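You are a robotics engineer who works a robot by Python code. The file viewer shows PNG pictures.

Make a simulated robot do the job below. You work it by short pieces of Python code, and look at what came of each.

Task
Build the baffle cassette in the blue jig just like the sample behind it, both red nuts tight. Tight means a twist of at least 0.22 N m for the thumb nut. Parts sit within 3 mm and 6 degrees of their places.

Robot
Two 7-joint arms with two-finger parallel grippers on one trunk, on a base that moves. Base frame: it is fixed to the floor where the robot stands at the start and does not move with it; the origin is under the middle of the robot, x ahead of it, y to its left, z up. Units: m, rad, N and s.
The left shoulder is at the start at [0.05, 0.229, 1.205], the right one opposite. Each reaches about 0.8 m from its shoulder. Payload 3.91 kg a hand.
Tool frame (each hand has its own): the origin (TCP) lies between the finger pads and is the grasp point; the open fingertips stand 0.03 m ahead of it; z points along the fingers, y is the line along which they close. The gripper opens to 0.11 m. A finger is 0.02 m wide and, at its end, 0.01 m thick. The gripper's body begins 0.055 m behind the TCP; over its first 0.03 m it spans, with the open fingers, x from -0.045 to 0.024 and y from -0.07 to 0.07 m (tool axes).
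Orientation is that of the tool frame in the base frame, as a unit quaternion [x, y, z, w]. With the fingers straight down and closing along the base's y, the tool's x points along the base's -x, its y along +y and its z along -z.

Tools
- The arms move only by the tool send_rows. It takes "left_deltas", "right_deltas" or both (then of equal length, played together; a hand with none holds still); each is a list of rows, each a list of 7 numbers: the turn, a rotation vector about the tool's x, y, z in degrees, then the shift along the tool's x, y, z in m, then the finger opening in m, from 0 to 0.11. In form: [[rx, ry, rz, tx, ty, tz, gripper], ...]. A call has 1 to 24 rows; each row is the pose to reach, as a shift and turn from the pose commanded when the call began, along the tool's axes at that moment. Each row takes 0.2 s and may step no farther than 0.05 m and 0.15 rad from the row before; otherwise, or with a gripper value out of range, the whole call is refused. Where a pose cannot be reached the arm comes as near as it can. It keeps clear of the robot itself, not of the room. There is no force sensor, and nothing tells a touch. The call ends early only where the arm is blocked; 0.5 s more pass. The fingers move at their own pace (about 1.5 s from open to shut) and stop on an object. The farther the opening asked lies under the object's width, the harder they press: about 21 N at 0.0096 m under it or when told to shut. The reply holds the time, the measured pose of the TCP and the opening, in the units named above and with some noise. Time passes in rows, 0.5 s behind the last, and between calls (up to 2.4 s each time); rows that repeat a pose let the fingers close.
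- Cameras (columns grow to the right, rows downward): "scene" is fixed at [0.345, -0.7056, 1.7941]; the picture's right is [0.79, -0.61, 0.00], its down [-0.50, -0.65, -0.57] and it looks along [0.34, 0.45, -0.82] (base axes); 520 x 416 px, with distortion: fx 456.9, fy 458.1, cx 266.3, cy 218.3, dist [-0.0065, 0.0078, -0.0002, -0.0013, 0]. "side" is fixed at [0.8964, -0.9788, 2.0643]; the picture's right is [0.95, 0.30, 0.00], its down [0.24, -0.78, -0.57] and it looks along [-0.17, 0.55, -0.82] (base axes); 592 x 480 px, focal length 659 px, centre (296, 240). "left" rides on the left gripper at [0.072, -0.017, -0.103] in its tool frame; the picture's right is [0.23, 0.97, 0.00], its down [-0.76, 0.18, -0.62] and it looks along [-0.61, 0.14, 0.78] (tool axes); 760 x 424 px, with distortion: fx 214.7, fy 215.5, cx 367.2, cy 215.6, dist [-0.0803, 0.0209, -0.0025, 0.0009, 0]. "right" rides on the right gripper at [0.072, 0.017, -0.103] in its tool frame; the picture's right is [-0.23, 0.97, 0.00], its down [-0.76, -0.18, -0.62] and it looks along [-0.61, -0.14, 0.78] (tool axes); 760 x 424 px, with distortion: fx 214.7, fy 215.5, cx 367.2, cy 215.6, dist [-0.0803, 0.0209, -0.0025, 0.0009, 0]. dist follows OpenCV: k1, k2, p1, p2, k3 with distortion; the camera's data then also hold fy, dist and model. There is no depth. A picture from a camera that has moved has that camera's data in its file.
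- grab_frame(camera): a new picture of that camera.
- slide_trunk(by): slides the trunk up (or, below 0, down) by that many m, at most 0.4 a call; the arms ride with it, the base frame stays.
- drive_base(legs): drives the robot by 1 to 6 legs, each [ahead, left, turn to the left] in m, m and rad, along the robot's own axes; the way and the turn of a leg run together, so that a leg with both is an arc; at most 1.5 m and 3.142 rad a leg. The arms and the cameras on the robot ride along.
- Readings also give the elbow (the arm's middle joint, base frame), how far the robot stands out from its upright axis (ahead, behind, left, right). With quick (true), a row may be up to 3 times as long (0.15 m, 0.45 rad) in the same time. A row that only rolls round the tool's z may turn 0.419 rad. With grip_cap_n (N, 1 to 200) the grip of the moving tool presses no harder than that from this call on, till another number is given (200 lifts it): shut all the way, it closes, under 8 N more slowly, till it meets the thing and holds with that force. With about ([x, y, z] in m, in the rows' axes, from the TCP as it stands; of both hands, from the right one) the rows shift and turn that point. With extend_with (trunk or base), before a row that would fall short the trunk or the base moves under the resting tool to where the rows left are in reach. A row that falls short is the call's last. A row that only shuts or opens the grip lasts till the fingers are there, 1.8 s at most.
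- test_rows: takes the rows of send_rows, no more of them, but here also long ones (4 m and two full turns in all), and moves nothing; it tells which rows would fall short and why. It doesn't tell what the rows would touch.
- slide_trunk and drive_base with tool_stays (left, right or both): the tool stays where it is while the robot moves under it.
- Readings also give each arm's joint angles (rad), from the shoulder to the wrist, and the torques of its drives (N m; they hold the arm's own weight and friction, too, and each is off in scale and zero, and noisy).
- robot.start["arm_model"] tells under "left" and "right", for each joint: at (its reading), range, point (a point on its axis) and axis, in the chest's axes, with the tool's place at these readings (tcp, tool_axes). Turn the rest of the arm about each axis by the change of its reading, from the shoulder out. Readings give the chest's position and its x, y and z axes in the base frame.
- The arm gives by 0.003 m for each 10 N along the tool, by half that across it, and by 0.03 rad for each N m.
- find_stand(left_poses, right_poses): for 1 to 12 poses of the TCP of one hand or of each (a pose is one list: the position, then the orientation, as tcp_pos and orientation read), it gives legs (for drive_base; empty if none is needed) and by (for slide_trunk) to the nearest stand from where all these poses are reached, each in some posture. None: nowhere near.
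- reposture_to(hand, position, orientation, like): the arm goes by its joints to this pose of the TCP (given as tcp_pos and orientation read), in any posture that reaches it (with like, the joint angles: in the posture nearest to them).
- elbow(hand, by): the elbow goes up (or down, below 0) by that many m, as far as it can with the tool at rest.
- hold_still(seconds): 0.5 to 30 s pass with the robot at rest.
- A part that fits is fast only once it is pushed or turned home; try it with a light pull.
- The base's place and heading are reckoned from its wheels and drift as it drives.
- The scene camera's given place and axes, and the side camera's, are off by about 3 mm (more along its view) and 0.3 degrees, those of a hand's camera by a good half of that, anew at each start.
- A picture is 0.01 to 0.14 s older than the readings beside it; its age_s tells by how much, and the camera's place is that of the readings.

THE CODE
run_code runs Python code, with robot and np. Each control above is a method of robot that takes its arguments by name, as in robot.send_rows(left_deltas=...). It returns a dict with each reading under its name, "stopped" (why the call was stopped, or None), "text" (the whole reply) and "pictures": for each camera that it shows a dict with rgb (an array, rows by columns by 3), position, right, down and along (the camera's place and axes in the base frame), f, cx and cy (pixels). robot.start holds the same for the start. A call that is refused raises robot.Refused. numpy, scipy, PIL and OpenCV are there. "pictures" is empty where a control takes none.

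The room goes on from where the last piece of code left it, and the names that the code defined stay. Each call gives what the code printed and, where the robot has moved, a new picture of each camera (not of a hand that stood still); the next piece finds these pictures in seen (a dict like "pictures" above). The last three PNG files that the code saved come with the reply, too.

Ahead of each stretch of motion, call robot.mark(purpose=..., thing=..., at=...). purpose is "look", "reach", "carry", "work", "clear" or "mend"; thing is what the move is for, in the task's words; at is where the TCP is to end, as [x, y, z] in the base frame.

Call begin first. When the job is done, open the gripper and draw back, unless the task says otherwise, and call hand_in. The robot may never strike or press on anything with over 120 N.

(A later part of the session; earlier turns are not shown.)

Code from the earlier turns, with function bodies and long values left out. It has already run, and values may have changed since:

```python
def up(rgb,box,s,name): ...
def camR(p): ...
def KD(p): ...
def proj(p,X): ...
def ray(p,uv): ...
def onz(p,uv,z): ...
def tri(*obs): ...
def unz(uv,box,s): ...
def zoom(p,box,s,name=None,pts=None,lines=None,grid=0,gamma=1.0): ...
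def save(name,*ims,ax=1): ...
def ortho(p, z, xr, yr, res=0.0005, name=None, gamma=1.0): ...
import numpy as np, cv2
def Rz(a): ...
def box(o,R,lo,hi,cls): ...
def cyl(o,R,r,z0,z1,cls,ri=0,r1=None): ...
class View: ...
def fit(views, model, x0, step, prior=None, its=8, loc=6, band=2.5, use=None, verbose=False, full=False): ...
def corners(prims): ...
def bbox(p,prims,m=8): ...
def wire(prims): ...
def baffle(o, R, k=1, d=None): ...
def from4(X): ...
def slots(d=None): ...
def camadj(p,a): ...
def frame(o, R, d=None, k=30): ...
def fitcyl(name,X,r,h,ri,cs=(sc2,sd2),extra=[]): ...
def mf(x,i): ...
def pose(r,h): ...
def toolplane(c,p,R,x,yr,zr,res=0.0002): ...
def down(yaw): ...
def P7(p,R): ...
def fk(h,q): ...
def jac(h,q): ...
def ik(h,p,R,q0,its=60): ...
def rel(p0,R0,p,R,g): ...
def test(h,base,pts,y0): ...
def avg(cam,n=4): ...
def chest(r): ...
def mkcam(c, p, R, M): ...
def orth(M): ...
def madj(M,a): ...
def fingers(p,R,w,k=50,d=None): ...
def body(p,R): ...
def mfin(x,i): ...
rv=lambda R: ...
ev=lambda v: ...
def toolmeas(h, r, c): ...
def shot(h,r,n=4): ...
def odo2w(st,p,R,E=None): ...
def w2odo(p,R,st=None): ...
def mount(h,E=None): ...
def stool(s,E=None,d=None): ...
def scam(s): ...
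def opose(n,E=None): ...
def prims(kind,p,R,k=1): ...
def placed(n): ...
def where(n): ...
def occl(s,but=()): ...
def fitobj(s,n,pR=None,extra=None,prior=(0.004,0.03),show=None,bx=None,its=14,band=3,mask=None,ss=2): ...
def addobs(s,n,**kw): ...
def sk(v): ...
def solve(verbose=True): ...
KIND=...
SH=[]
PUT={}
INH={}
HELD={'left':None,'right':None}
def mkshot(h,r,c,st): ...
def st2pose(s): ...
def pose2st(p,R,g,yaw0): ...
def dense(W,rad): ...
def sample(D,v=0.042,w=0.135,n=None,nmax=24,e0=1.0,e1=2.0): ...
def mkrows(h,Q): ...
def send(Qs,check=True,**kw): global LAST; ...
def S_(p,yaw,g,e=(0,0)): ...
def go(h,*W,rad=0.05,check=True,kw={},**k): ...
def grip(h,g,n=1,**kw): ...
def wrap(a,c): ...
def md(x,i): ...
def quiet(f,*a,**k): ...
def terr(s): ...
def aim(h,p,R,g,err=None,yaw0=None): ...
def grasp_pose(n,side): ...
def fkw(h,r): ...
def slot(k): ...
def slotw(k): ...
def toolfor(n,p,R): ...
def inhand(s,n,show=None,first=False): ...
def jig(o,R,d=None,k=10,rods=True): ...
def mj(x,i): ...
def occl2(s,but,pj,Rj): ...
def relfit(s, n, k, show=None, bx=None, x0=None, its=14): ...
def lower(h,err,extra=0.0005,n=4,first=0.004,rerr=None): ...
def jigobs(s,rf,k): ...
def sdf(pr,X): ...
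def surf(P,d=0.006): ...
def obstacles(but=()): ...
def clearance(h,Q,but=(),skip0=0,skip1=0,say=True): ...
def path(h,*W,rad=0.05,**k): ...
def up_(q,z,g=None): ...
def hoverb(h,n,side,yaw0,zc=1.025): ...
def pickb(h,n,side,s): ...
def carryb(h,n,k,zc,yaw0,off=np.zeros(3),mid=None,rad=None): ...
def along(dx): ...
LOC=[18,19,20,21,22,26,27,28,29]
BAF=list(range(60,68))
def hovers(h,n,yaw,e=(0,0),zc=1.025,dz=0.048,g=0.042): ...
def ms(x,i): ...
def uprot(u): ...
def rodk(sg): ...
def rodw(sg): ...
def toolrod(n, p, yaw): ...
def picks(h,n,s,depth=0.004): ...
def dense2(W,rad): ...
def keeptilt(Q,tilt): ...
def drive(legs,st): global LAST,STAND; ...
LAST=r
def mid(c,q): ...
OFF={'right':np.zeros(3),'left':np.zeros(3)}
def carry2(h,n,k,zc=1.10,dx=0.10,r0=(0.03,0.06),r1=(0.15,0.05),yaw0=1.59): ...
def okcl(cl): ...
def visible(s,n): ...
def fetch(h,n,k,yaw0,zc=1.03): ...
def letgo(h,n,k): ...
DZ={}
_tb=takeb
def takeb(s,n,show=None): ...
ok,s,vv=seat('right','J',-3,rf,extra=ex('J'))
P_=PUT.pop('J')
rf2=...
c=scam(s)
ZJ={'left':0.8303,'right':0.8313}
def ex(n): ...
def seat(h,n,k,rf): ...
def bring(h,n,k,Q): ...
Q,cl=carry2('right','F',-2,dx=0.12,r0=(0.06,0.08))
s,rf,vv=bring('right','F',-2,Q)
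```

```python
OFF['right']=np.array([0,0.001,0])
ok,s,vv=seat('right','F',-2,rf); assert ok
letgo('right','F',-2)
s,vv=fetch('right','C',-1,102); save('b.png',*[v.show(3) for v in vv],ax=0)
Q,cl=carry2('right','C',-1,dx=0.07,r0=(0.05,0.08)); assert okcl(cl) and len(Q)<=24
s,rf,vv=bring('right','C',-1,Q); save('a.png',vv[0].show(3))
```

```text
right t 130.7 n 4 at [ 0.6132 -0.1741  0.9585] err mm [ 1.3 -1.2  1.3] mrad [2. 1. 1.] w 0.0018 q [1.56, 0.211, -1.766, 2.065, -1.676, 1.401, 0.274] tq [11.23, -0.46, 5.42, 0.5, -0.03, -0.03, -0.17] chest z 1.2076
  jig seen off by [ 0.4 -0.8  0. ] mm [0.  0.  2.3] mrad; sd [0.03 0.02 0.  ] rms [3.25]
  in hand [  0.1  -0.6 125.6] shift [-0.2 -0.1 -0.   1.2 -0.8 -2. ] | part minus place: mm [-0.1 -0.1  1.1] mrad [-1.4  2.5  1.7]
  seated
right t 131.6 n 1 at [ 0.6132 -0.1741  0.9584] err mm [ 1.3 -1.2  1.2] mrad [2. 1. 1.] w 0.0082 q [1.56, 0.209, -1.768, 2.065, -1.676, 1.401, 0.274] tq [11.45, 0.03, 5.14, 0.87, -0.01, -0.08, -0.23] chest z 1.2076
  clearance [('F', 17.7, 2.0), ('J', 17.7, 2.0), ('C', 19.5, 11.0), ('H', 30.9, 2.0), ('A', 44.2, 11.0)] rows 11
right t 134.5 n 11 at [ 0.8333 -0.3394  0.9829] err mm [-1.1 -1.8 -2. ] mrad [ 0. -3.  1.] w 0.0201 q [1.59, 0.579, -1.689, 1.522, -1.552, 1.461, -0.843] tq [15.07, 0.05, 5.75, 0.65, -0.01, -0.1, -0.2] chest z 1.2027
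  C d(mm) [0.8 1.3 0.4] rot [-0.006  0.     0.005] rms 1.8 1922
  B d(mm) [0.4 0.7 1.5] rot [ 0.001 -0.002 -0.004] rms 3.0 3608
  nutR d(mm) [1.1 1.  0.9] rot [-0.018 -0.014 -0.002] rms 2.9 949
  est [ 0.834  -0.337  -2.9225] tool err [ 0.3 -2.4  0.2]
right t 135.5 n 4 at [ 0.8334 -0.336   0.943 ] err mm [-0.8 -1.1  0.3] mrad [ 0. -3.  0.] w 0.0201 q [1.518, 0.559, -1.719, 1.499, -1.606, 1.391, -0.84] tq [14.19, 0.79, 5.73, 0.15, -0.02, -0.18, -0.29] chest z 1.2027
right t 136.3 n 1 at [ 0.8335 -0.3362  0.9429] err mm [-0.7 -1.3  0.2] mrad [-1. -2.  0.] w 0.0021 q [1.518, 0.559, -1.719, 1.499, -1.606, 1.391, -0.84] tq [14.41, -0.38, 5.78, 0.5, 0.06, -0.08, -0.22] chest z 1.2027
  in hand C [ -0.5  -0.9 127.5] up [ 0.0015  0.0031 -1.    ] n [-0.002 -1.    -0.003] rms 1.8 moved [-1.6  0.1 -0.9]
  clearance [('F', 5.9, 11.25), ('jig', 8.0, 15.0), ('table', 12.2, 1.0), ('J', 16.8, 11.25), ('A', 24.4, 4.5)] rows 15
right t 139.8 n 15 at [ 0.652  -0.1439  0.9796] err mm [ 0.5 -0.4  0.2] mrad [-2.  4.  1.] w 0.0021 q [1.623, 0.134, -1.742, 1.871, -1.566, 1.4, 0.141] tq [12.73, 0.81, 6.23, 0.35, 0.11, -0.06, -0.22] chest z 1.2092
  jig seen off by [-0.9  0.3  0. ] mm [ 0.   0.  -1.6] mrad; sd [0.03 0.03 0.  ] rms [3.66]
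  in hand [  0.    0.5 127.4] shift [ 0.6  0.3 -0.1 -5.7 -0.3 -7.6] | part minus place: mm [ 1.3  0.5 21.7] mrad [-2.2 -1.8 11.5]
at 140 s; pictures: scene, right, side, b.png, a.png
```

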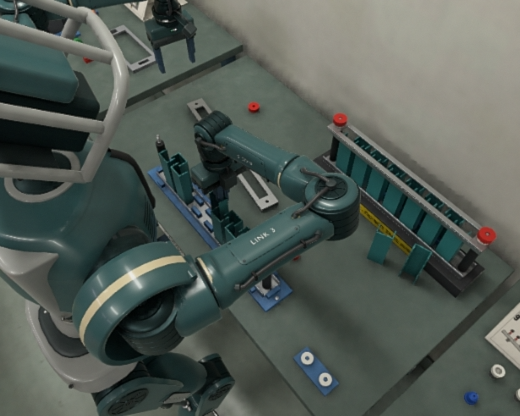

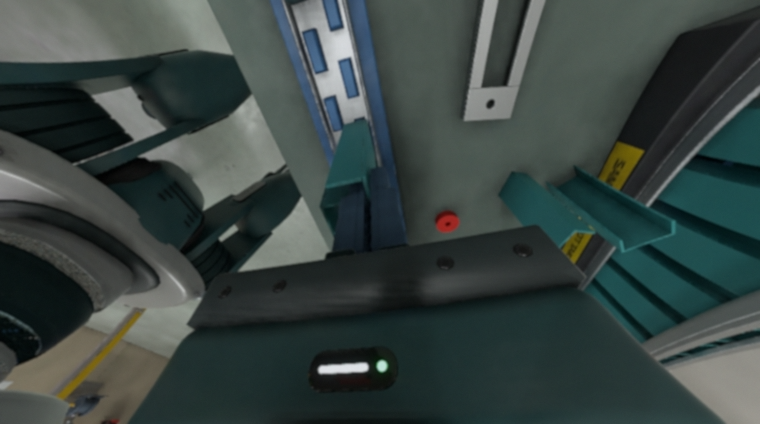

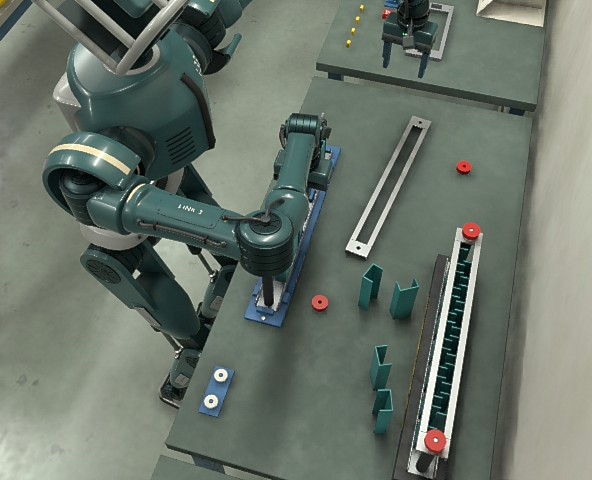

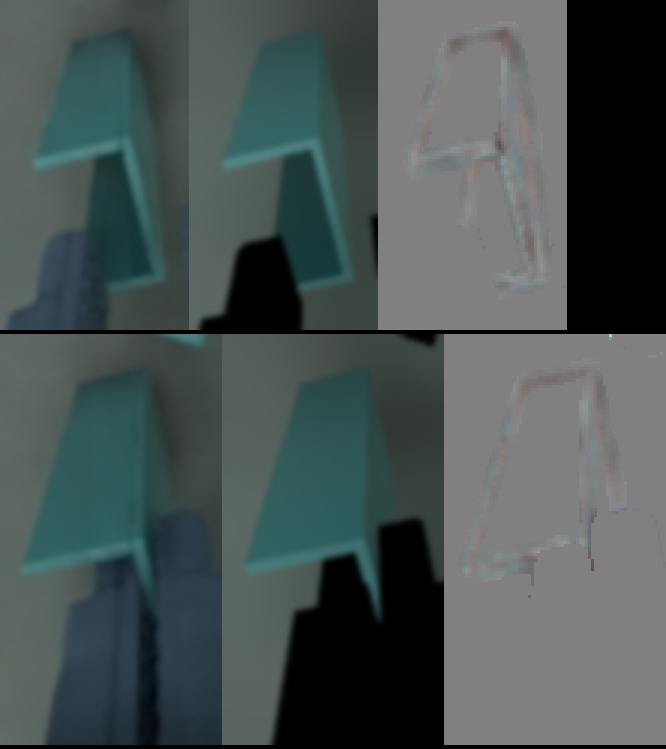

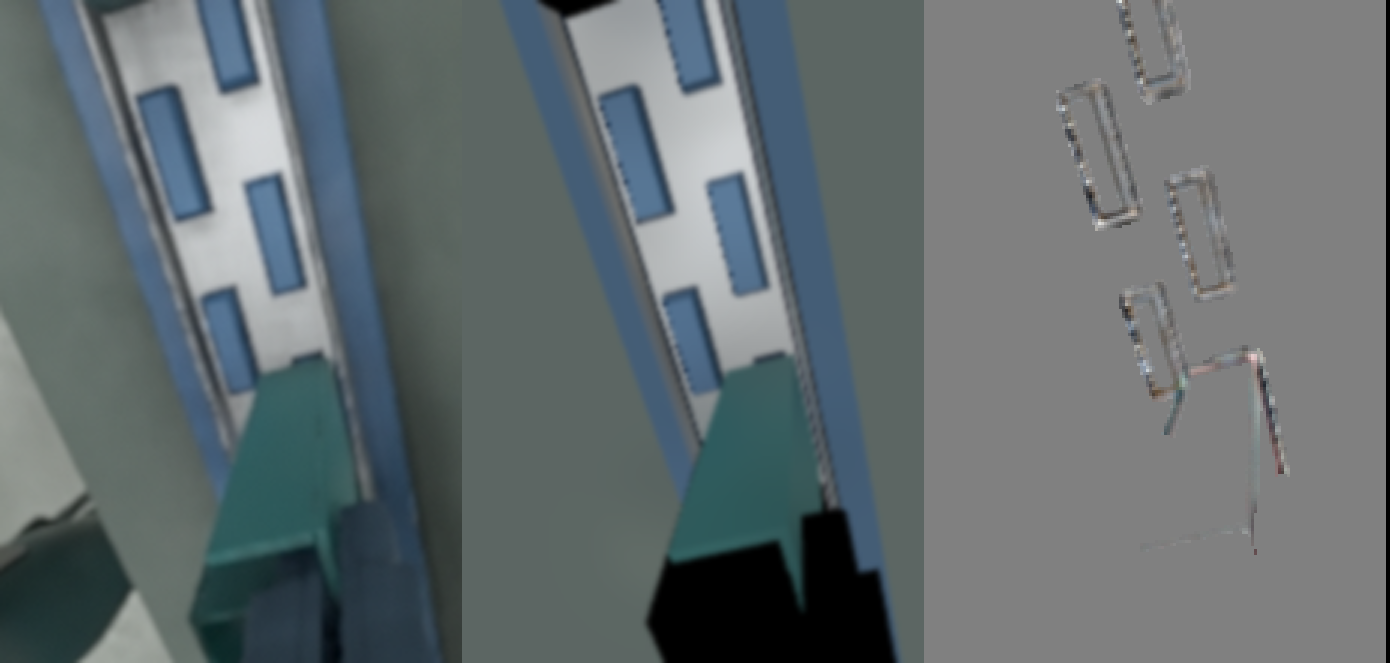

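```python
rf['err'][0]-=0.0003
ok,s,vv=seat('right','C',-1,rf); assert ok
letgo('right','C',-1)
s,vv=fetch('right','A',0,71); save('b.png',*[v.show(3) for v in vv],ax=0)
Q,cl=carry2('right','A',0,dx=0.12,r0=(0.10,0.08)); assert okcl(cl) and len(Q)<=24
s,rf,vv=bring('right','A',0,Q); save('a.png',vv[0].show(3))
```

```text
right t 141.0 n 4 at [ 0.6507 -0.1437  0.9566] err mm [-0.3  0.3 -0.1] mrad [-0.  3.  1.] w 0.0021 q [1.585, 0.131, -1.782, 1.862, -1.614, 1.367, 0.145] tq [11.81, -0.27, 5.55, 0.47, -0.04, -0.05, -0.21] chest z 1.2092
  jig seen off by [ 0.1 -0.7  0. ] mm [ 0.   0.  -0.8] mrad; sd [0.04 0.03 0.  ] rms [4.2]
  in hand [ -0.1   0.3 127.4] shift [ 0.  -0.1 -0.   0.9 -1.3 -3.7] | part minus place: mm [ 0.7 -0.1 -1.3] mrad [-2.7 -2.6 15.3]
  seated
right t 141.5 n 1 at [ 0.6507 -0.1438  0.9564] err mm [-0.3  0.2 -0.3] mrad [-0.  6.  1.] w 0.0082 q [1.583, 0.131, -1.782, 1.862, -1.614, 1.367, 0.145] tq [12.12, -0.15, 5.69, 0.44, 0.05, -0.05, -0.2] chest z 1.2092
  clearance [('C', 18.6, 2.0), ('A', 19.5, 9.0), ('F', 19.9, 2.0), ('J', 31.2, 2.0), ('B', 42.6, 9.0)] rows 9
right t 143.6 n 9 at [ 0.8268 -0.2601  0.9864] err mm [ 0.9 -1.5  1.5] mrad [-4. -1.  1.] w 0.0203 q [1.613, 0.375, -1.735, 1.456, -1.517, 1.429, -0.162] tq [14.7, 0.86, 5.9, 0.07, -0.08, -0.15, -0.26] chest z 1.2087
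  A d(mm) [-0.4 -0.1  2.2] rot [-0.004 -0.001 -0.003] rms 2.0 1708
  B d(mm) [-0.8 -0.4  2.1] rot [-0.004 -0.001 -0.005] rms 3.3 3055
  nutR d(mm) [1.7 1.4 5.9] rot [-0.029 -0.028 -0.005] rms 2.8 361
  est [ 0.8253 -0.2583 -0.3352] tool err [ 0.7 -2.3  1.5]
right t 144.8 n 4 at [ 0.8255 -0.2563  0.941 ] err mm [ 0.4  0.  -0.5] mrad [-4. -1.  4.] w 0.0203 q [1.538, 0.356, -1.77, 1.429, -1.574, 1.358, -0.159] tq [15.54, -0.16, 5.62, 0.38, 0.03, -0.04, -0.23] chest z 1.2087
right t 145.6 n 1 at [ 0.8256 -0.2562  0.9412] err mm [ 0.5  0.1 -0.3] mrad [-3. -2. -5.] w 0.0023 q [1.538, 0.356, -1.77, 1.429, -1.574, 1.36, -0.15] tq [15.22, -0.26, 5.71, 0.48, 0.01, -0.1, -0.22] chest z 1.208
  in hand A [  0.3  -0.5 124.6] up [ 0.0027  0.0018 -1.    ] n [-0.008  1.     0.002] rms 1.7 moved [0.1 0.7 1.3]
  clearance [('C', 5.9, 11.0), ('jig', 8.0, 15.0), ('table', 13.5, 1.0), ('F', 17.6, 11.5), ('B', 38.9, 1.0)] rows 15
right t 149.1 n 15 at [ 0.6104 -0.1177  0.9762] err mm [ 0.2 -0.6 -0.4] mrad [-3.  3.  1.] w 0.002 q [1.662, 0.017, -1.777, 1.908, -1.55, 1.349, 0.288] tq [10.93, 0.96, 5.67, 0.49, -0.07, -0.17, -0.27] chest z 1.2076
  jig seen off by [ 0.7 -0.5  0. ] mm [0.  0.  1.1] mrad; sd [0.04 0.03 0.  ] rms [3.32]
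  in hand [  0.2  -0.4 124.6] shift [-0.  -0.1  0.   1.2 -0.6 -3.1] | part minus place: mm [-0.  -0.1 20.2] mrad [-3.1  2.2  4.2]
at 149 s; pictures: scene, right, side, b.png, a.png
```

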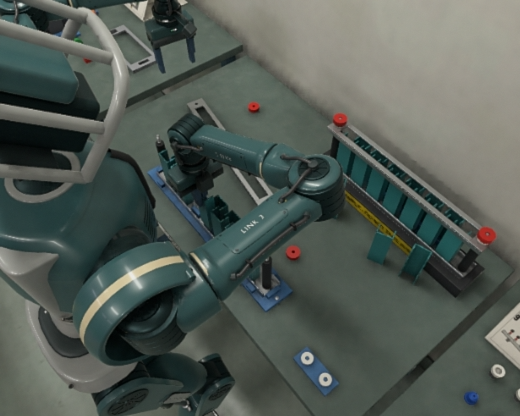

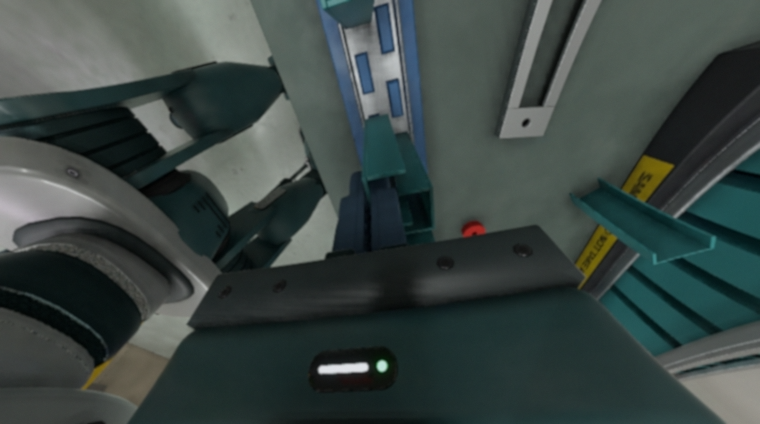

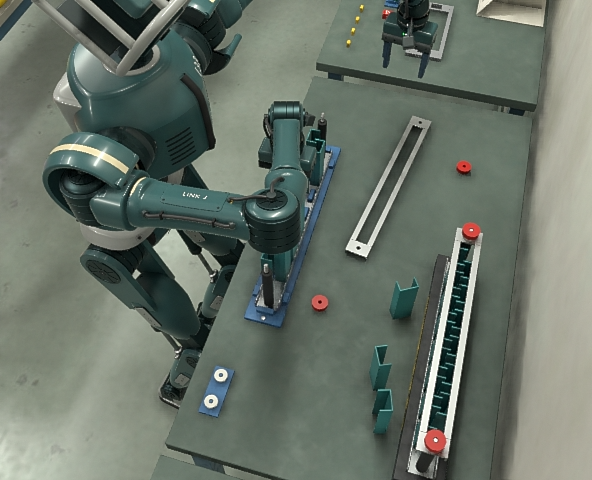

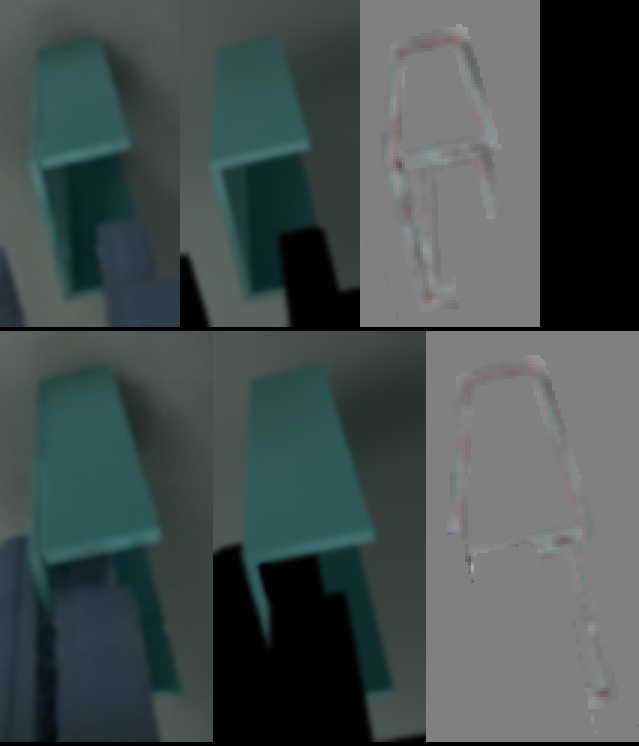

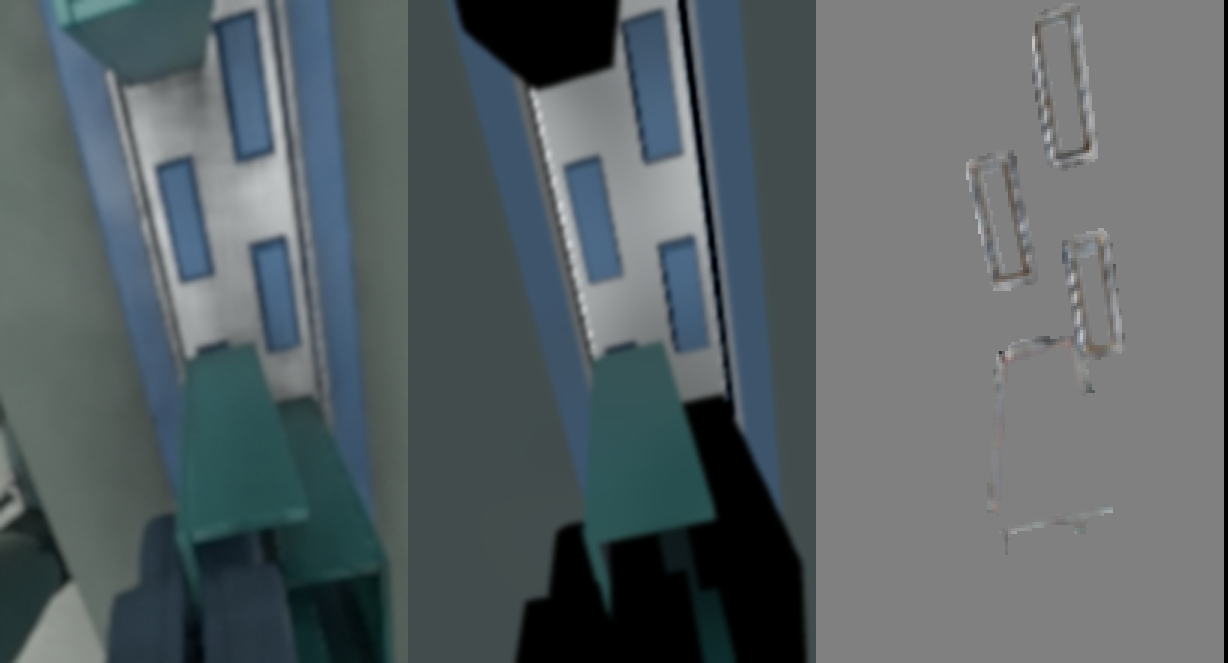

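```python
ok,s,vv=seat('right','A',0,rf); assert ok
letgo('right','A',0)
s,vv=fetch('right','B',1,31); save('b.png',*[v.show(3) for v in vv],ax=0)
Q,cl=carry2('right','B',1,dx=0.08,r0=(0.12,0.12)); assert okcl(cl) and len(Q)<=24
s,rf,vv=bring('right','B',1,Q); save('a.png',vv[0].show(3))
```

```text
right t 150.2 n 4 at [ 0.611  -0.1173  0.9567] err mm [ 0.7 -0.3 -0.4] mrad [-2.  1.  1.] w 0.002 q [1.628, 0.01, -1.815, 1.895, -1.592, 1.321, 0.291] tq [11.46, -0.01, 5.58, 0.21, 0.03, 0.1, -0.26] chest z 1.2076
  jig seen off by [ 0.4 -0.7  0. ] mm [ 0.   0.  -1.2] mrad; sd [0.04 0.03 0.  ] rms [3.3]
  in hand [ -0.1  -0.7 124.6] shift [-0.2 -0.  -0.   2.3 -0.6 -3.2] | part minus place: mm [ 0.1 -0.3  1.4] mrad [-2.   3.2  7.7]
  seated
right t 150.8 n 1 at [ 0.6113 -0.1172  0.9574] err mm [ 1.  -0.2  0.3] mrad [-2.  1.  1.] w 0.0082 q [1.63, 0.01, -1.813, 1.895, -1.59, 1.323, 0.29] tq [11.63, 0.31, 5.66, 0.43, 0.04, -0.05, -0.24] chest z 1.2076
  clearance [('A', 16.5, 2.0), ('C', 16.5, 2.0), ('B', 19.5, 13.0), ('F', 30.6, 2.0), ('sample', 45.1, 13.0)] rows 13
right t 154.0 n 13 at [ 0.9124 -0.2781  0.9853] err mm [-1.  -2.1  0.4] mrad [-1.  4. -1.] w 0.02 q [1.597, 0.204, -1.768, 0.941, -1.433, 1.435, 0.175] tq [17.28, 0.58, 4.6, -0.33, -0.03, -0.12, -0.21] chest z 1.209
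  B d(mm) [-0.5 -0.8 -1.1] rot [ 0.    -0.    -0.004] rms 1.8 1914
  est [ 0.9129 -0.2758  2.1234] tool err [ 0.2 -2.3  0. ]
right t 155.1 n 4 at [ 0.9138 -0.2745  0.942 ] err mm [ 0.6 -0.7 -0.9] mrad [-1.  4.  1.] w 0.02 q [1.527, 0.185, -1.789, 0.908, -1.463, 1.37, 0.166] tq [16.62, -0.39, 4.02, -0.16, -0.1, -0.15, -0.25] chest z 1.209
right t 155.9 n 1 at [ 0.9137 -0.2745  0.9417] err mm [ 0.5 -0.7 -1.2] mrad [-2.  1.  1.] w 0.002 q [1.527, 0.185, -1.789, 0.908, -1.463, 1.37, 0.166] tq [17.1, -0.02, 4.39, -0.22, -0.02, -0.09, -0.21] chest z 1.209
  in hand B [  0.6  -0.9 126.3] up [-0.0002  0.0054 -1.    ] n [ 0.015 -1.    -0.005] rms 1.9 moved [-0.5  0.3  0.3]
  clearance [('A', 5.9, 13.0), ('jig', 8.0, 17.0), ('table', 13.1, 1.0), ('C', 17.2, 13.25), ('sample', 18.4, 1.0)] rows 17
right t 159.8 n 17 at [ 0.6499 -0.0883  0.9787] err mm [-0.4 -0.1  0.4] mrad [ 2.  0. -2.] w 0.0019 q [1.663, -0.049, -1.772, 1.703, -1.504, 1.356, 0.148] tq [11.82, 0.26, 5.85, -0.06, -0.05, -0.14, -0.18] chest z 1.2068
  jig seen off by [-1.1 -0.4  0. ] mm [ 0.   0.  -3.9] mrad; sd [0.04 0.04 0.  ] rms [3.4]
  in hand [  1.1   0.5 126.2] shift [ 0.6  0.3 -0.1 -5.8 -0.7 -7.6] | part minus place: mm [ 1.7  0.8 22.4] mrad [ 0.  -5.5 11.4]
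at 160 s; pictures: scene, right, side, b.png, a.png
```

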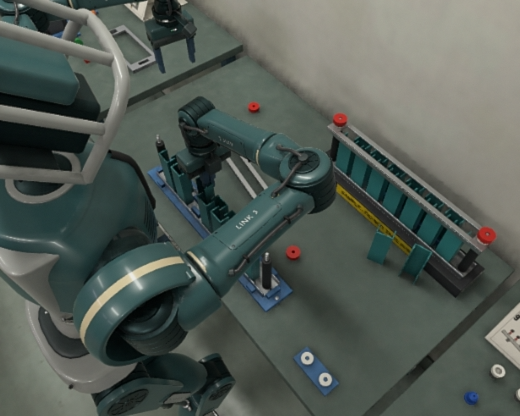

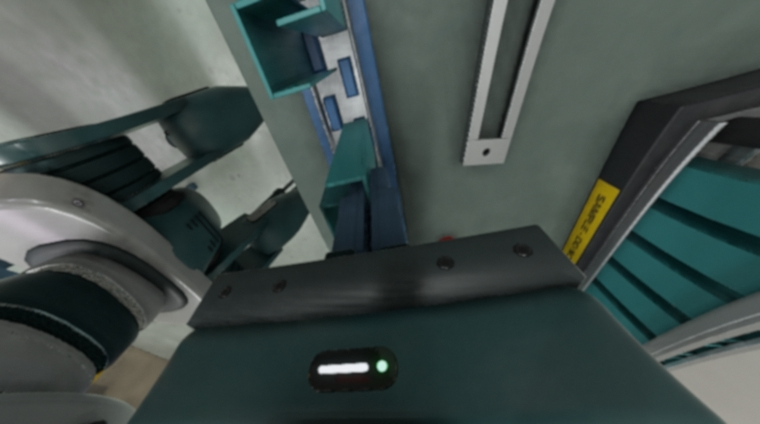

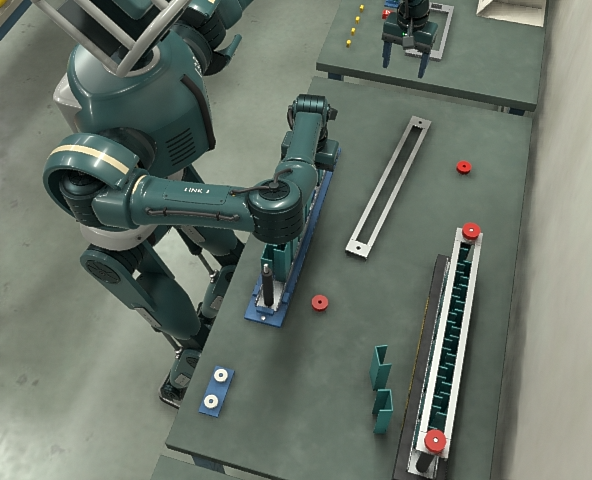

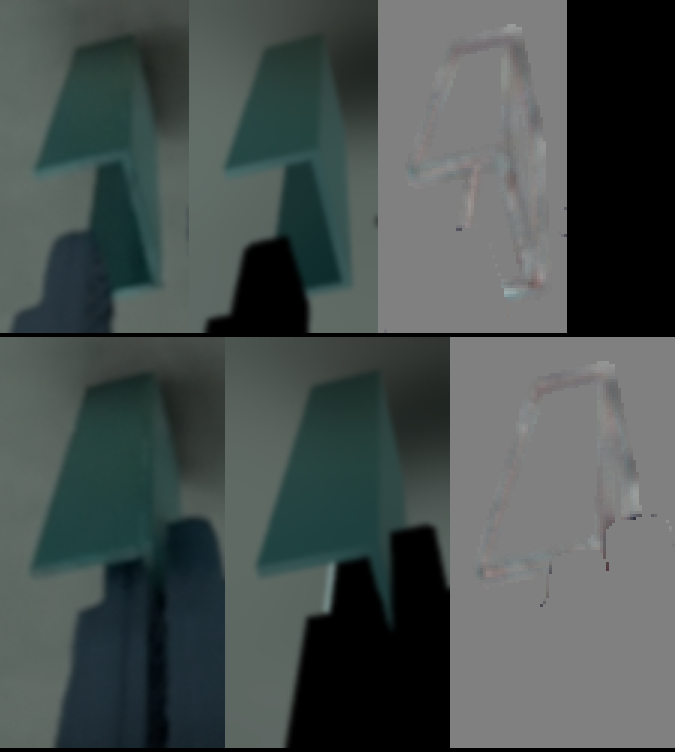

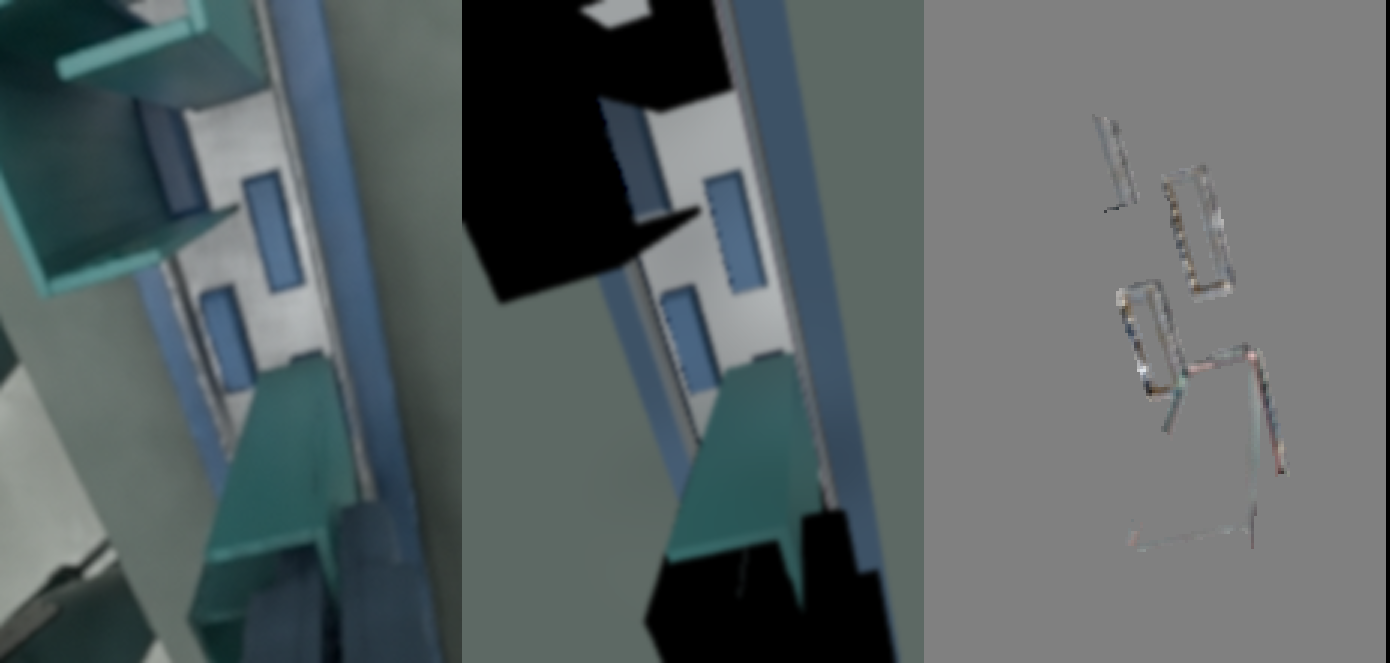

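```python
rf['err'][0]-=0.0003
ok,s,vv=seat('right','B',1,rf); assert ok
letgo('right','B',1)
s,vv=fetch('right','E',3,108,zc=1.035); save('b.png',*[v.show(3) for v in vv],ax=0)
Q,cl=carry2('right','E',3,dx=0.09,r0=(0.04,0.06)); assert okcl(cl) and len(Q)<=24
s,rf,vv=bring('right','E',3,Q); save('a.png',vv[0].show(3))
```

```text
right t 160.9 n 4 at [ 0.6503 -0.0899  0.9561] err mm [ 0.9 -0.9  0.3] mrad [ 2.  0. -2.] w 0.0019 q [1.628, -0.056, -1.81, 1.695, -1.543, 1.323, 0.152] tq [11.39, -0.04, 5.04, -0.09, 0.1, 0.1, -0.26] chest z 1.2068
  jig seen off by [ 0.  -0.9  0. ] mm [ 0.   0.  -6.8] mrad; sd [0.04 0.04 0.  ] rms [3.29]
  in hand [  0.9   0.3 126.2] shift [ 0.  -0.1  0.   0.7 -2.4 -4.6] | part minus place: mm [ 0.9  0.3 -0.8] mrad [-1.1 -7.2 18.6]
  seated
right t 161.5 n 1 at [ 0.6502 -0.09    0.956 ] err mm [ 0.8 -1.   0.2] mrad [ 2.  0. -2.] w 0.008 q [1.628, -0.056, -1.81, 1.695, -1.543, 1.323, 0.152] tq [12.05, 0.38, 5.94, 0.19, 0.01, -0.1, -0.22] chest z 1.2068
  clearance [('B', 17.5, 2.0), ('A', 17.7, 2.0), ('E', 19.5, 17.0), ('sample', 28.0, 17.0), ('C', 30.3, 2.0)] rows 17
right t 165.6 n 17 at [ 0.9298 -0.5136  0.9843] err mm [-0.3 -1.7 -0.6] mrad [ 5.  4. -1.] w 0.0206 q [1.588, 0.604, -1.737, 0.885, -1.456, 1.461, -1.607] tq [16.59, 0.17, 4.29, 0.03, 0.02, -0.12, -0.2] chest z 1.2038
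  E d(mm) [ 0.2  0.5 -0.4] rot [-0.001 -0.004 -0.003] rms 1.8 1932
  est [ 0.9296 -0.5114 -2.8277] tool err [ 0.7 -2.3 -0.4]
right t 166.7 n 4 at [ 0.9291 -0.5105  0.9428] err mm [-0.4 -1.1 -0.5] mrad [ 5.  4. -0.] w 0.0206 q [1.515, 0.59, -1.742, 0.867, -1.47, 1.388, -1.609] tq [16.07, 0.54, 4.16, 0.19, -0.01, -0.13, -0.17] chest z 1.2038
right t 167.5 n 1 at [ 0.9291 -0.5108  0.9427] err mm [-0.4 -1.4 -0.6] mrad [ 5.  4. -0.] w 0.0019 q [1.515, 0.59, -1.742, 0.867, -1.47, 1.388, -1.609] tq [16.23, -0.07, 4.37, -0.1, 0.05, -0.07, -0.22] chest z 1.2038
  in hand E [ -0.7  -0.5 126.8] up [ 0.0082  0.0008 -1.    ] n [ 0.001 -1.    -0.001] rms 1.9 moved [-0.7 -0.5 -0.1]
  clearance [('K', 7.3, 22.75), ('jig', 8.0, 23.0), ('table', 13.1, 1.0), ('L', 15.7, 19.0), ('B', 17.1, 19.25)] rows 23
right t 172.5 n 23 at [ 0.648  -0.0326  0.978 ] err mm [-0.8 -0.9 -0.8] mrad [-0. -3. -2.] w 0.0022 q [1.698, -0.237, -1.805, 1.496, -1.426, 1.314, 0.112] tq [11.98, 1.71, 5.78, -0.23, -0.03, -0.12, -0.21] chest z 1.2075
  jig seen off by [-1.8 -1.4  0. ] mm [  0.    0.  -14.6] mrad; sd [0.06 0.29 0.  ] rms [2.19]
  in hand [ -0.1  -0.4 126.7] shift [ 0.4 -0.3 -0.1 -0.9  1.5 -2. ] | part minus place: mm [ 1.4  1.2 20.6] mrad [-0.5 -5.  17.7]
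at 173 s; pictures: scene, right, side, b.png, a.png
```

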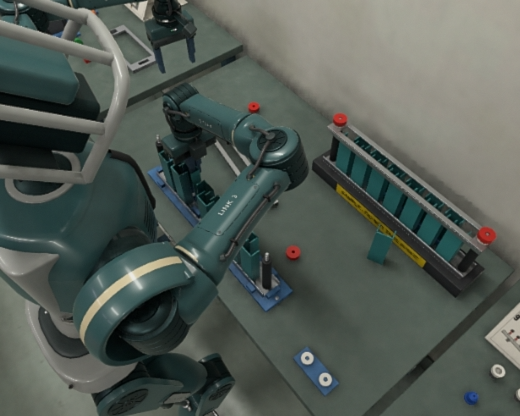

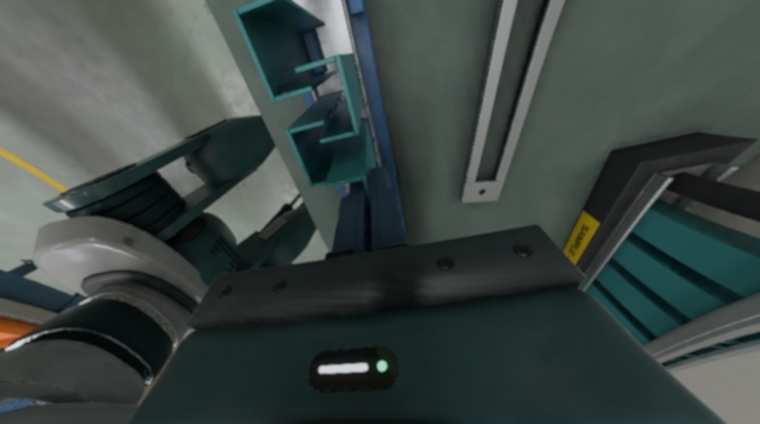

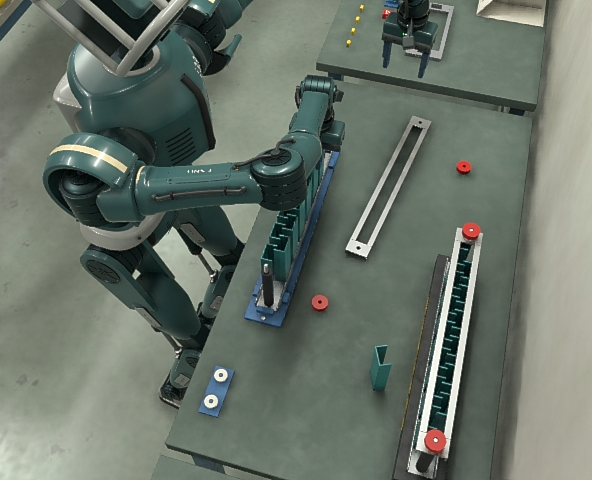

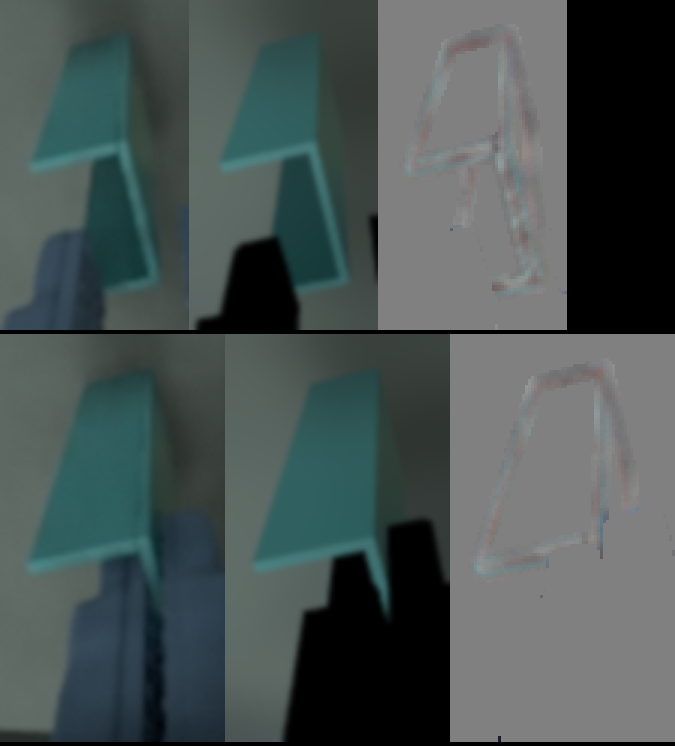

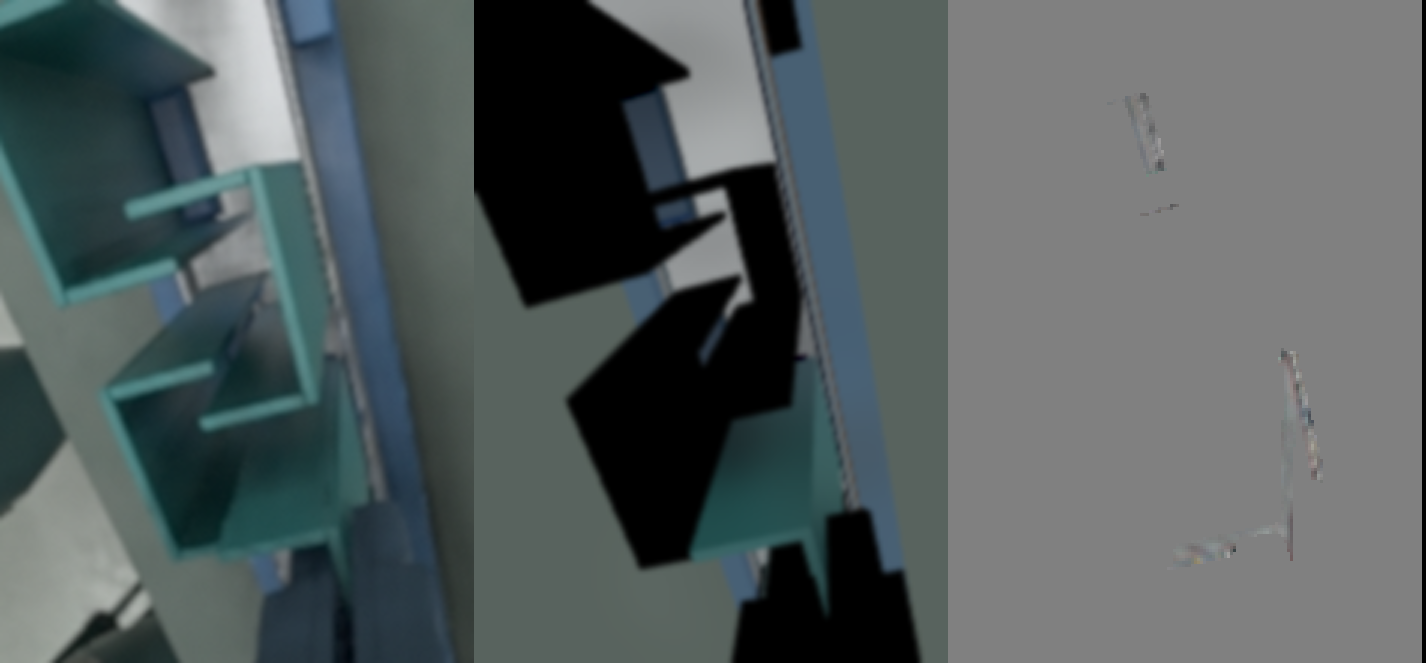

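```python
s['obs'].pop('jig')
def regfit(s,k,show=None,zj=0.8313,bx=None,extra_use=(),free=(1,1,1,0,0,1),near=0.2,P_extra=None):
    # jig with the placed parts as one rigid body
    cam=scam(s); p,R=stool(s); pj,Rj=opose('jig'); pj[2]=zj; a,b=slot(k) if np.isscalar(k) else k; ps=pj+Rj@a; n=s['held']
    names=[m for m in PUT if KIND[m] in('baffle','spacer') and np.linalg.norm(PUT[m][0][:2]-a[:2])<near]
    oc=fingers(p,R,s['w'],k=-1)+body(p,R)+(prims(KIND[n],p+R@INH[n][0],R@INH[n][1],-1) if n else [])
    def poses(x): Rj2=ev(x[3:6])@Rj; return ps+x[:3]-Rj2@a,Rj2
    def model(x,i):
        pj2,Rj2=poses(x); P=jig(pj2,Rj2)+oc
        for m in PUT:
            if m in names: P+=prims(KIND[m],pj2+Rj2@PUT[m][0],Rj2@PUT[m][1],(70 if PUT[m][0][0]<0 else 80) if KIND[m]=='baffle' else 90)
            else: P+=prims(KIND[m],pj2+Rj2@PUT[m][0],Rj2@PUT[m][1],-1)
        return P
    v=View(cam,bx,2,0.9); st=np.array([.0005,.0005,.0007,.003,.003,.003])*free; pr=[.003,.003,.001,.001,.001,.002]
    x,_,_=fit([v],model,np.zeros(6),st*[1,1,0,0,0,1],pr,its=6,loc=10,band=4,lum=0.6)
    x,sd_,rms=fit([v],model,np.zeros(6),st,pr,xs=x,its=8,loc=10,band=3,lum=0.6)
    pj2,Rj2=poses(x); print('  assembly seen off by',np.round(x[:3]*1000,1),np.round(x[3:]*1000,1),'rms',rms)
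    if show is not None: show.append(v)
    return dict(pj=pj2,Rj=Rj2,x=x,slot=(pj2+Rj2@a,Rj2@b))
vv=[]; rg=regfit(s,3,vv,bx=(225,0,400,195),free=(1,1,0,0,0,1))
rg2=regfit(s,3,vv,bx=(225,0,400,195))
save('a.png',vv[0].show(2))
def fit3(s,n):
    cam=scam(s); p0,R0=opose(n); oc=occl(s,(n,)); c0=np.array([0,-0.2175,0]); pc=p0+R0@c0
    mod=lambda x,i:prims('frame',pc+[x[0],x[1],0]-Rz(x[2])@R0@c0,Rz(x[2])@R0)+oc
    x,_,r=fit([View(cam,(440,0,580,215),2,0.9)],mod,np.zeros(3),[.0005,.0005,.002],[.004,.004,.005],its=10,loc=10); return x
prev=[t for t in SH if t['h']=='right' and t['held'] in('B','A') and 'jig' in t['obs']]
for t in prev:
    c=scam(t); o=t['obs']['jig']; pw=c['position']+camR(c).T@o['p']; pj,Rj=opose('jig')
    print('earlier: jig off',np.round((pw-pj-Rj@o['c0'])[:2]*1000,1),'frame off',np.round(fit3(t,'frame')*1000,1))
print('now frame off',np.round(fit3(s,'frame')*1000,1))
p,R=stool(s); print('part minus nominal slot',(p+R@INH['E'][0]-slotw(3)[0])*1000)
```

```text
assembly seen off by [-0.  -0.8  0. ] [ 0.   0.  -0.3] rms [5.35]
  assembly seen off by [-0.9 -0.7 -2.7] [0.  0.  0.3] rms [3.98]
earlier: jig off [ 0.2 -0.1] frame off [-0.4  2.1 -4.4]
earlier: jig off [ 0.1 -0.1] frame off [ 0.3  1.2 -6.4]
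earlier: jig off [-0.2 -0.1] frame off [ 0.7  1.9 -2.9]
earlier: jig off [ 0.  -0.2] frame off [ 0.7  2.1 -3.1]
now frame off [-0.2  1.2 -1.8]
part minus nominal slot [-0.1887 -0.7666 20.7569]
at 173 s; pictures: a.png
```

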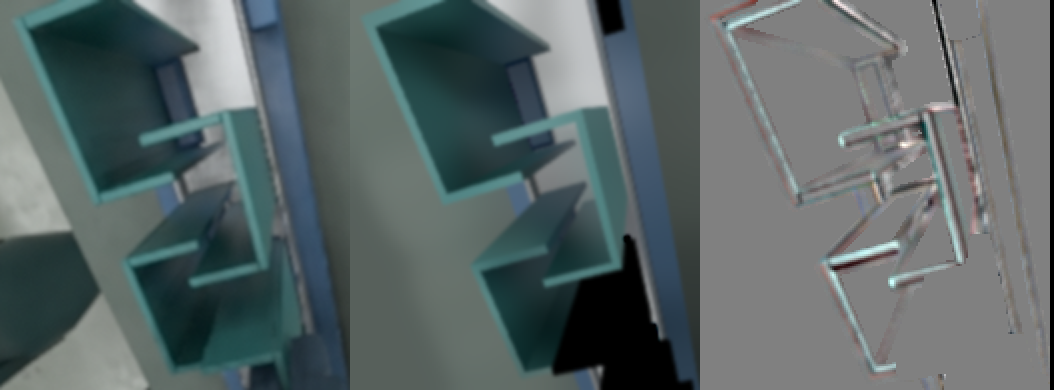

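```python
def blindseat(h,n,k,err,bx):
    s0_=SH[-1]; r=lower(h,np.array(err),extra=ex(n)); s=shot(h,r); vv=[]
    rg=regfit(s,k,vv,bx=bx,free=(1,1,0,0,0,1)); p,R=stool(s); print('  part minus place',(p+R@INH[n][0]-rg['slot'][0])*1000)
    return s,s0_,vv
s,sprev,vv=blindseat('right','E',3,[0.0002,0.0003,0.0205],(200,0,400,195))
save('a.png',zoom(sprev['c'],(300,100,410,240),6,gamma=0.7),zoom(s['c'],(300,100,410,240),6,gamma=0.7))
```

```text
right t 173.6 n 4 at [ 0.6501 -0.0319  0.9574] err mm [ 1.5  0.1 -0.5] mrad [ 1. -1.  1.] w 0.0022 q [1.665, -0.244, -1.84, 1.484, -1.454, 1.285, 0.112] tq [12.12, 0.86, 5.94, -0.42, -0.09, -0.13, -0.24] chest z 1.2074
  assembly seen off by [-0.4 -1.4  0. ] [ 0.   0.  -4.5] rms [4.93]
  part minus place [ 0.9922 -0.2598  1.2181]
at 174 s; pictures: scene, right, side, a.png
```

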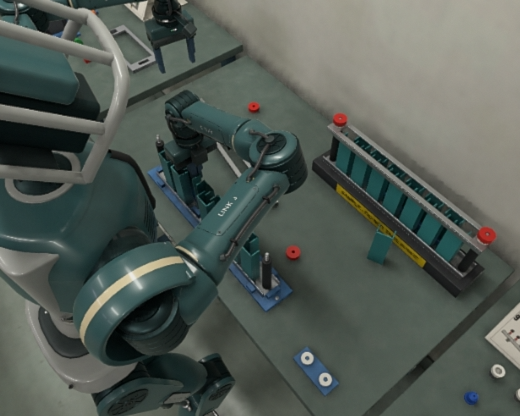

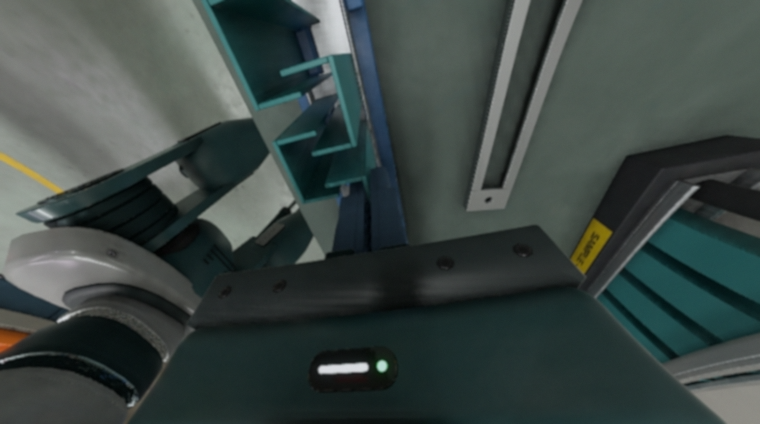

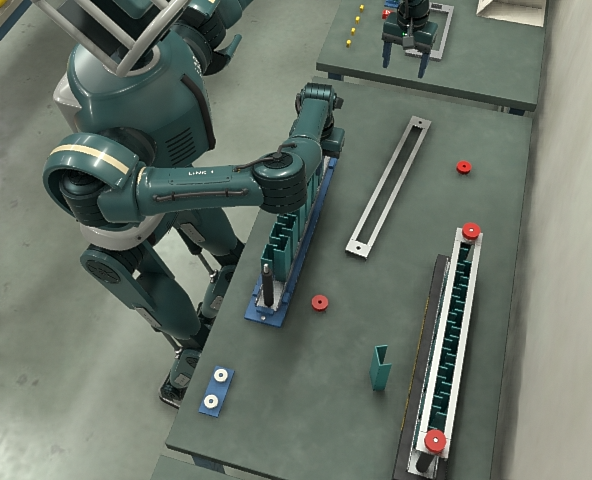

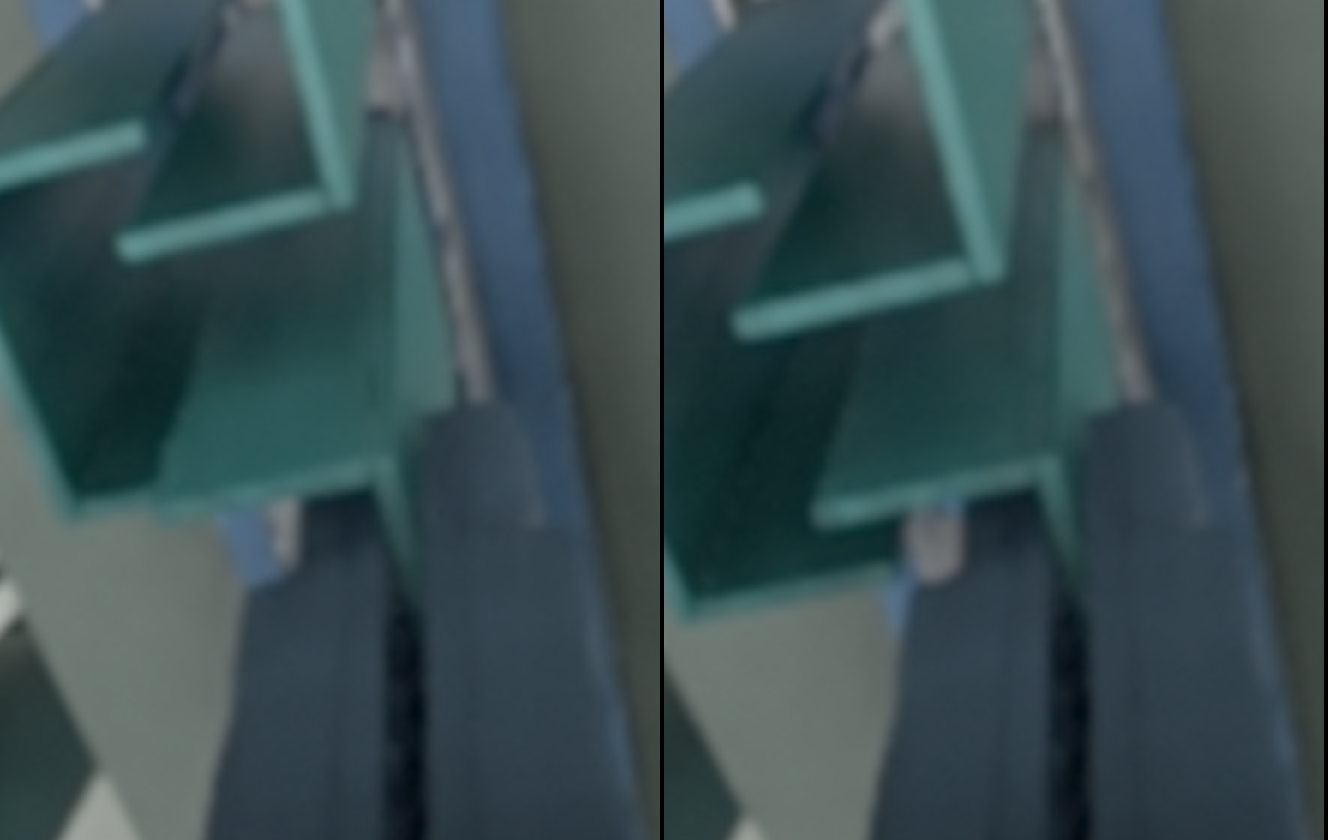

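```python
letgo('right','E',3)
s,vv=fetch('right','D',2,115,zc=1.035); save('b.png',*[v.show(3) for v in vv],ax=0)
Q,cl=carry2('right','D',2,dx=0.13,r0=(0.10,0.12)); assert okcl(cl) and len(Q)<=24
s,rf,vv=bring('right','D',2,Q); s['obs'].pop('jig')
rg=regfit(s,2,vv,bx=(290,0,440,215),free=(1,1,0,0,0,1)); rg2=regfit(s,2,vv,bx=(290,0,440,215))
p,R=stool(s); print('part minus nominal slot',(p+R@INH['D'][0]-slotw(2)[0])*1000)
save('a.png',vv[0].show(3))
```

```text
right t 174.2 n 1 at [ 0.65   -0.0318  0.9576] err mm [ 1.4  0.2 -0.3] mrad [ 1. -1.  1.] w 0.0082 q [1.665, -0.244, -1.84, 1.484, -1.454, 1.285, 0.112] tq [11.48, 0.81, 5.63, -0.27, -0.01, -0.07, -0.2] chest z 1.2075
  clearance [('E', 19.2, 2.0), ('D', 19.5, 16.0), ('K', 19.7, 2.0), ('B', 31.7, 2.0), ('L', 33.5, 2.0)] rows 16
right t 178.0 n 16 at [ 0.8861 -0.4358  0.9848] err mm [-0.8  1.  -0.1] mrad [-2. -3.  4.] w 0.0203 q [1.634, 0.649, -1.796, 1.262, -1.468, 1.407, -1.405] tq [15.7, 0.19, 5.47, 0.07, 0.03, -0.08, -0.21] chest z 1.2096
  D d(mm) [-0.7  2.3  1.4] rot [-0.004 -0.001 -0.002] rms 2.1 1703
  est [ 0.8861 -0.435   0.4306] tool err [-0.2 -0.4 -0.4]
right t 179.1 n 4 at [ 0.8854 -0.4358  0.9432] err mm [-1.3 -0.9 -0.1] mrad [-1. -2. -1.] w 0.0203 q [1.585, 0.628, -1.85, 1.239, -1.473, 1.319, -1.398] tq [15.25, -0.45, 5.39, -0.31, -0.03, -0.13, -0.17] chest z 1.2069
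right t 179.9 n 1 at [ 0.8855 -0.4357  0.9432] err mm [-1.2 -0.8 -0.1] mrad [-1. -2. -1.] w 0.0024 q [1.585, 0.628, -1.848, 1.239, -1.473, 1.319, -1.398] tq [15.2, 0.14, 4.97, 0.04, 0.03, -0.04, -0.2] chest z 1.2069
  in hand D [  0.7  -0.5 126.3] up [ 0.0027  0.0006 -1.    ] n [-0.005  1.     0.001] rms 1.9 moved [-0.9  0.1  0.4]
  clearance [('B', 5.9, 16.25), ('E', 6.8, 19.5), ('jig', 8.0, 20.0), ('table', 14.2, 1.0), ('K', 15.7, 16.25)] rows 20
right t 184.3 n 20 at [ 0.6088 -0.0627  0.9767] err mm [-0.2 -1.4 -1.6] mrad [ 1. -1.  1.] w 0.0022 q [1.787, -0.187, -1.861, 1.716, -1.396, 1.216, 0.25] tq [11.13, 1.59, 5.64, -0.92, -0.02, -0.08, -0.25] chest z 1.2072
  jig seen off by [ 0.2 -0.7  0. ] mm [0. 0. 2.] mrad; sd [0.12 0.3  0.  ] rms [1.94]
  in hand [  0.9  -0.2 126.3] shift [ 0.2 -0.1  0.  -0.6 -0.5 -0.1] | part minus place: mm [ 0.3 -0.  19.5] mrad [ 1.4 -1.1  1.1]
  assembly seen off by [-0.2 -1.1  0. ] [ 0.   0.  -1.9] rms [4.83]
  assembly seen off by [ 0.1 -1.6 -2.4] [0.  0.  0.9] rms [4.2]
part minus nominal slot [ 0.4494 -0.8637 19.7991]
at 184 s; pictures: scene, right, side, b.png, a.png
```

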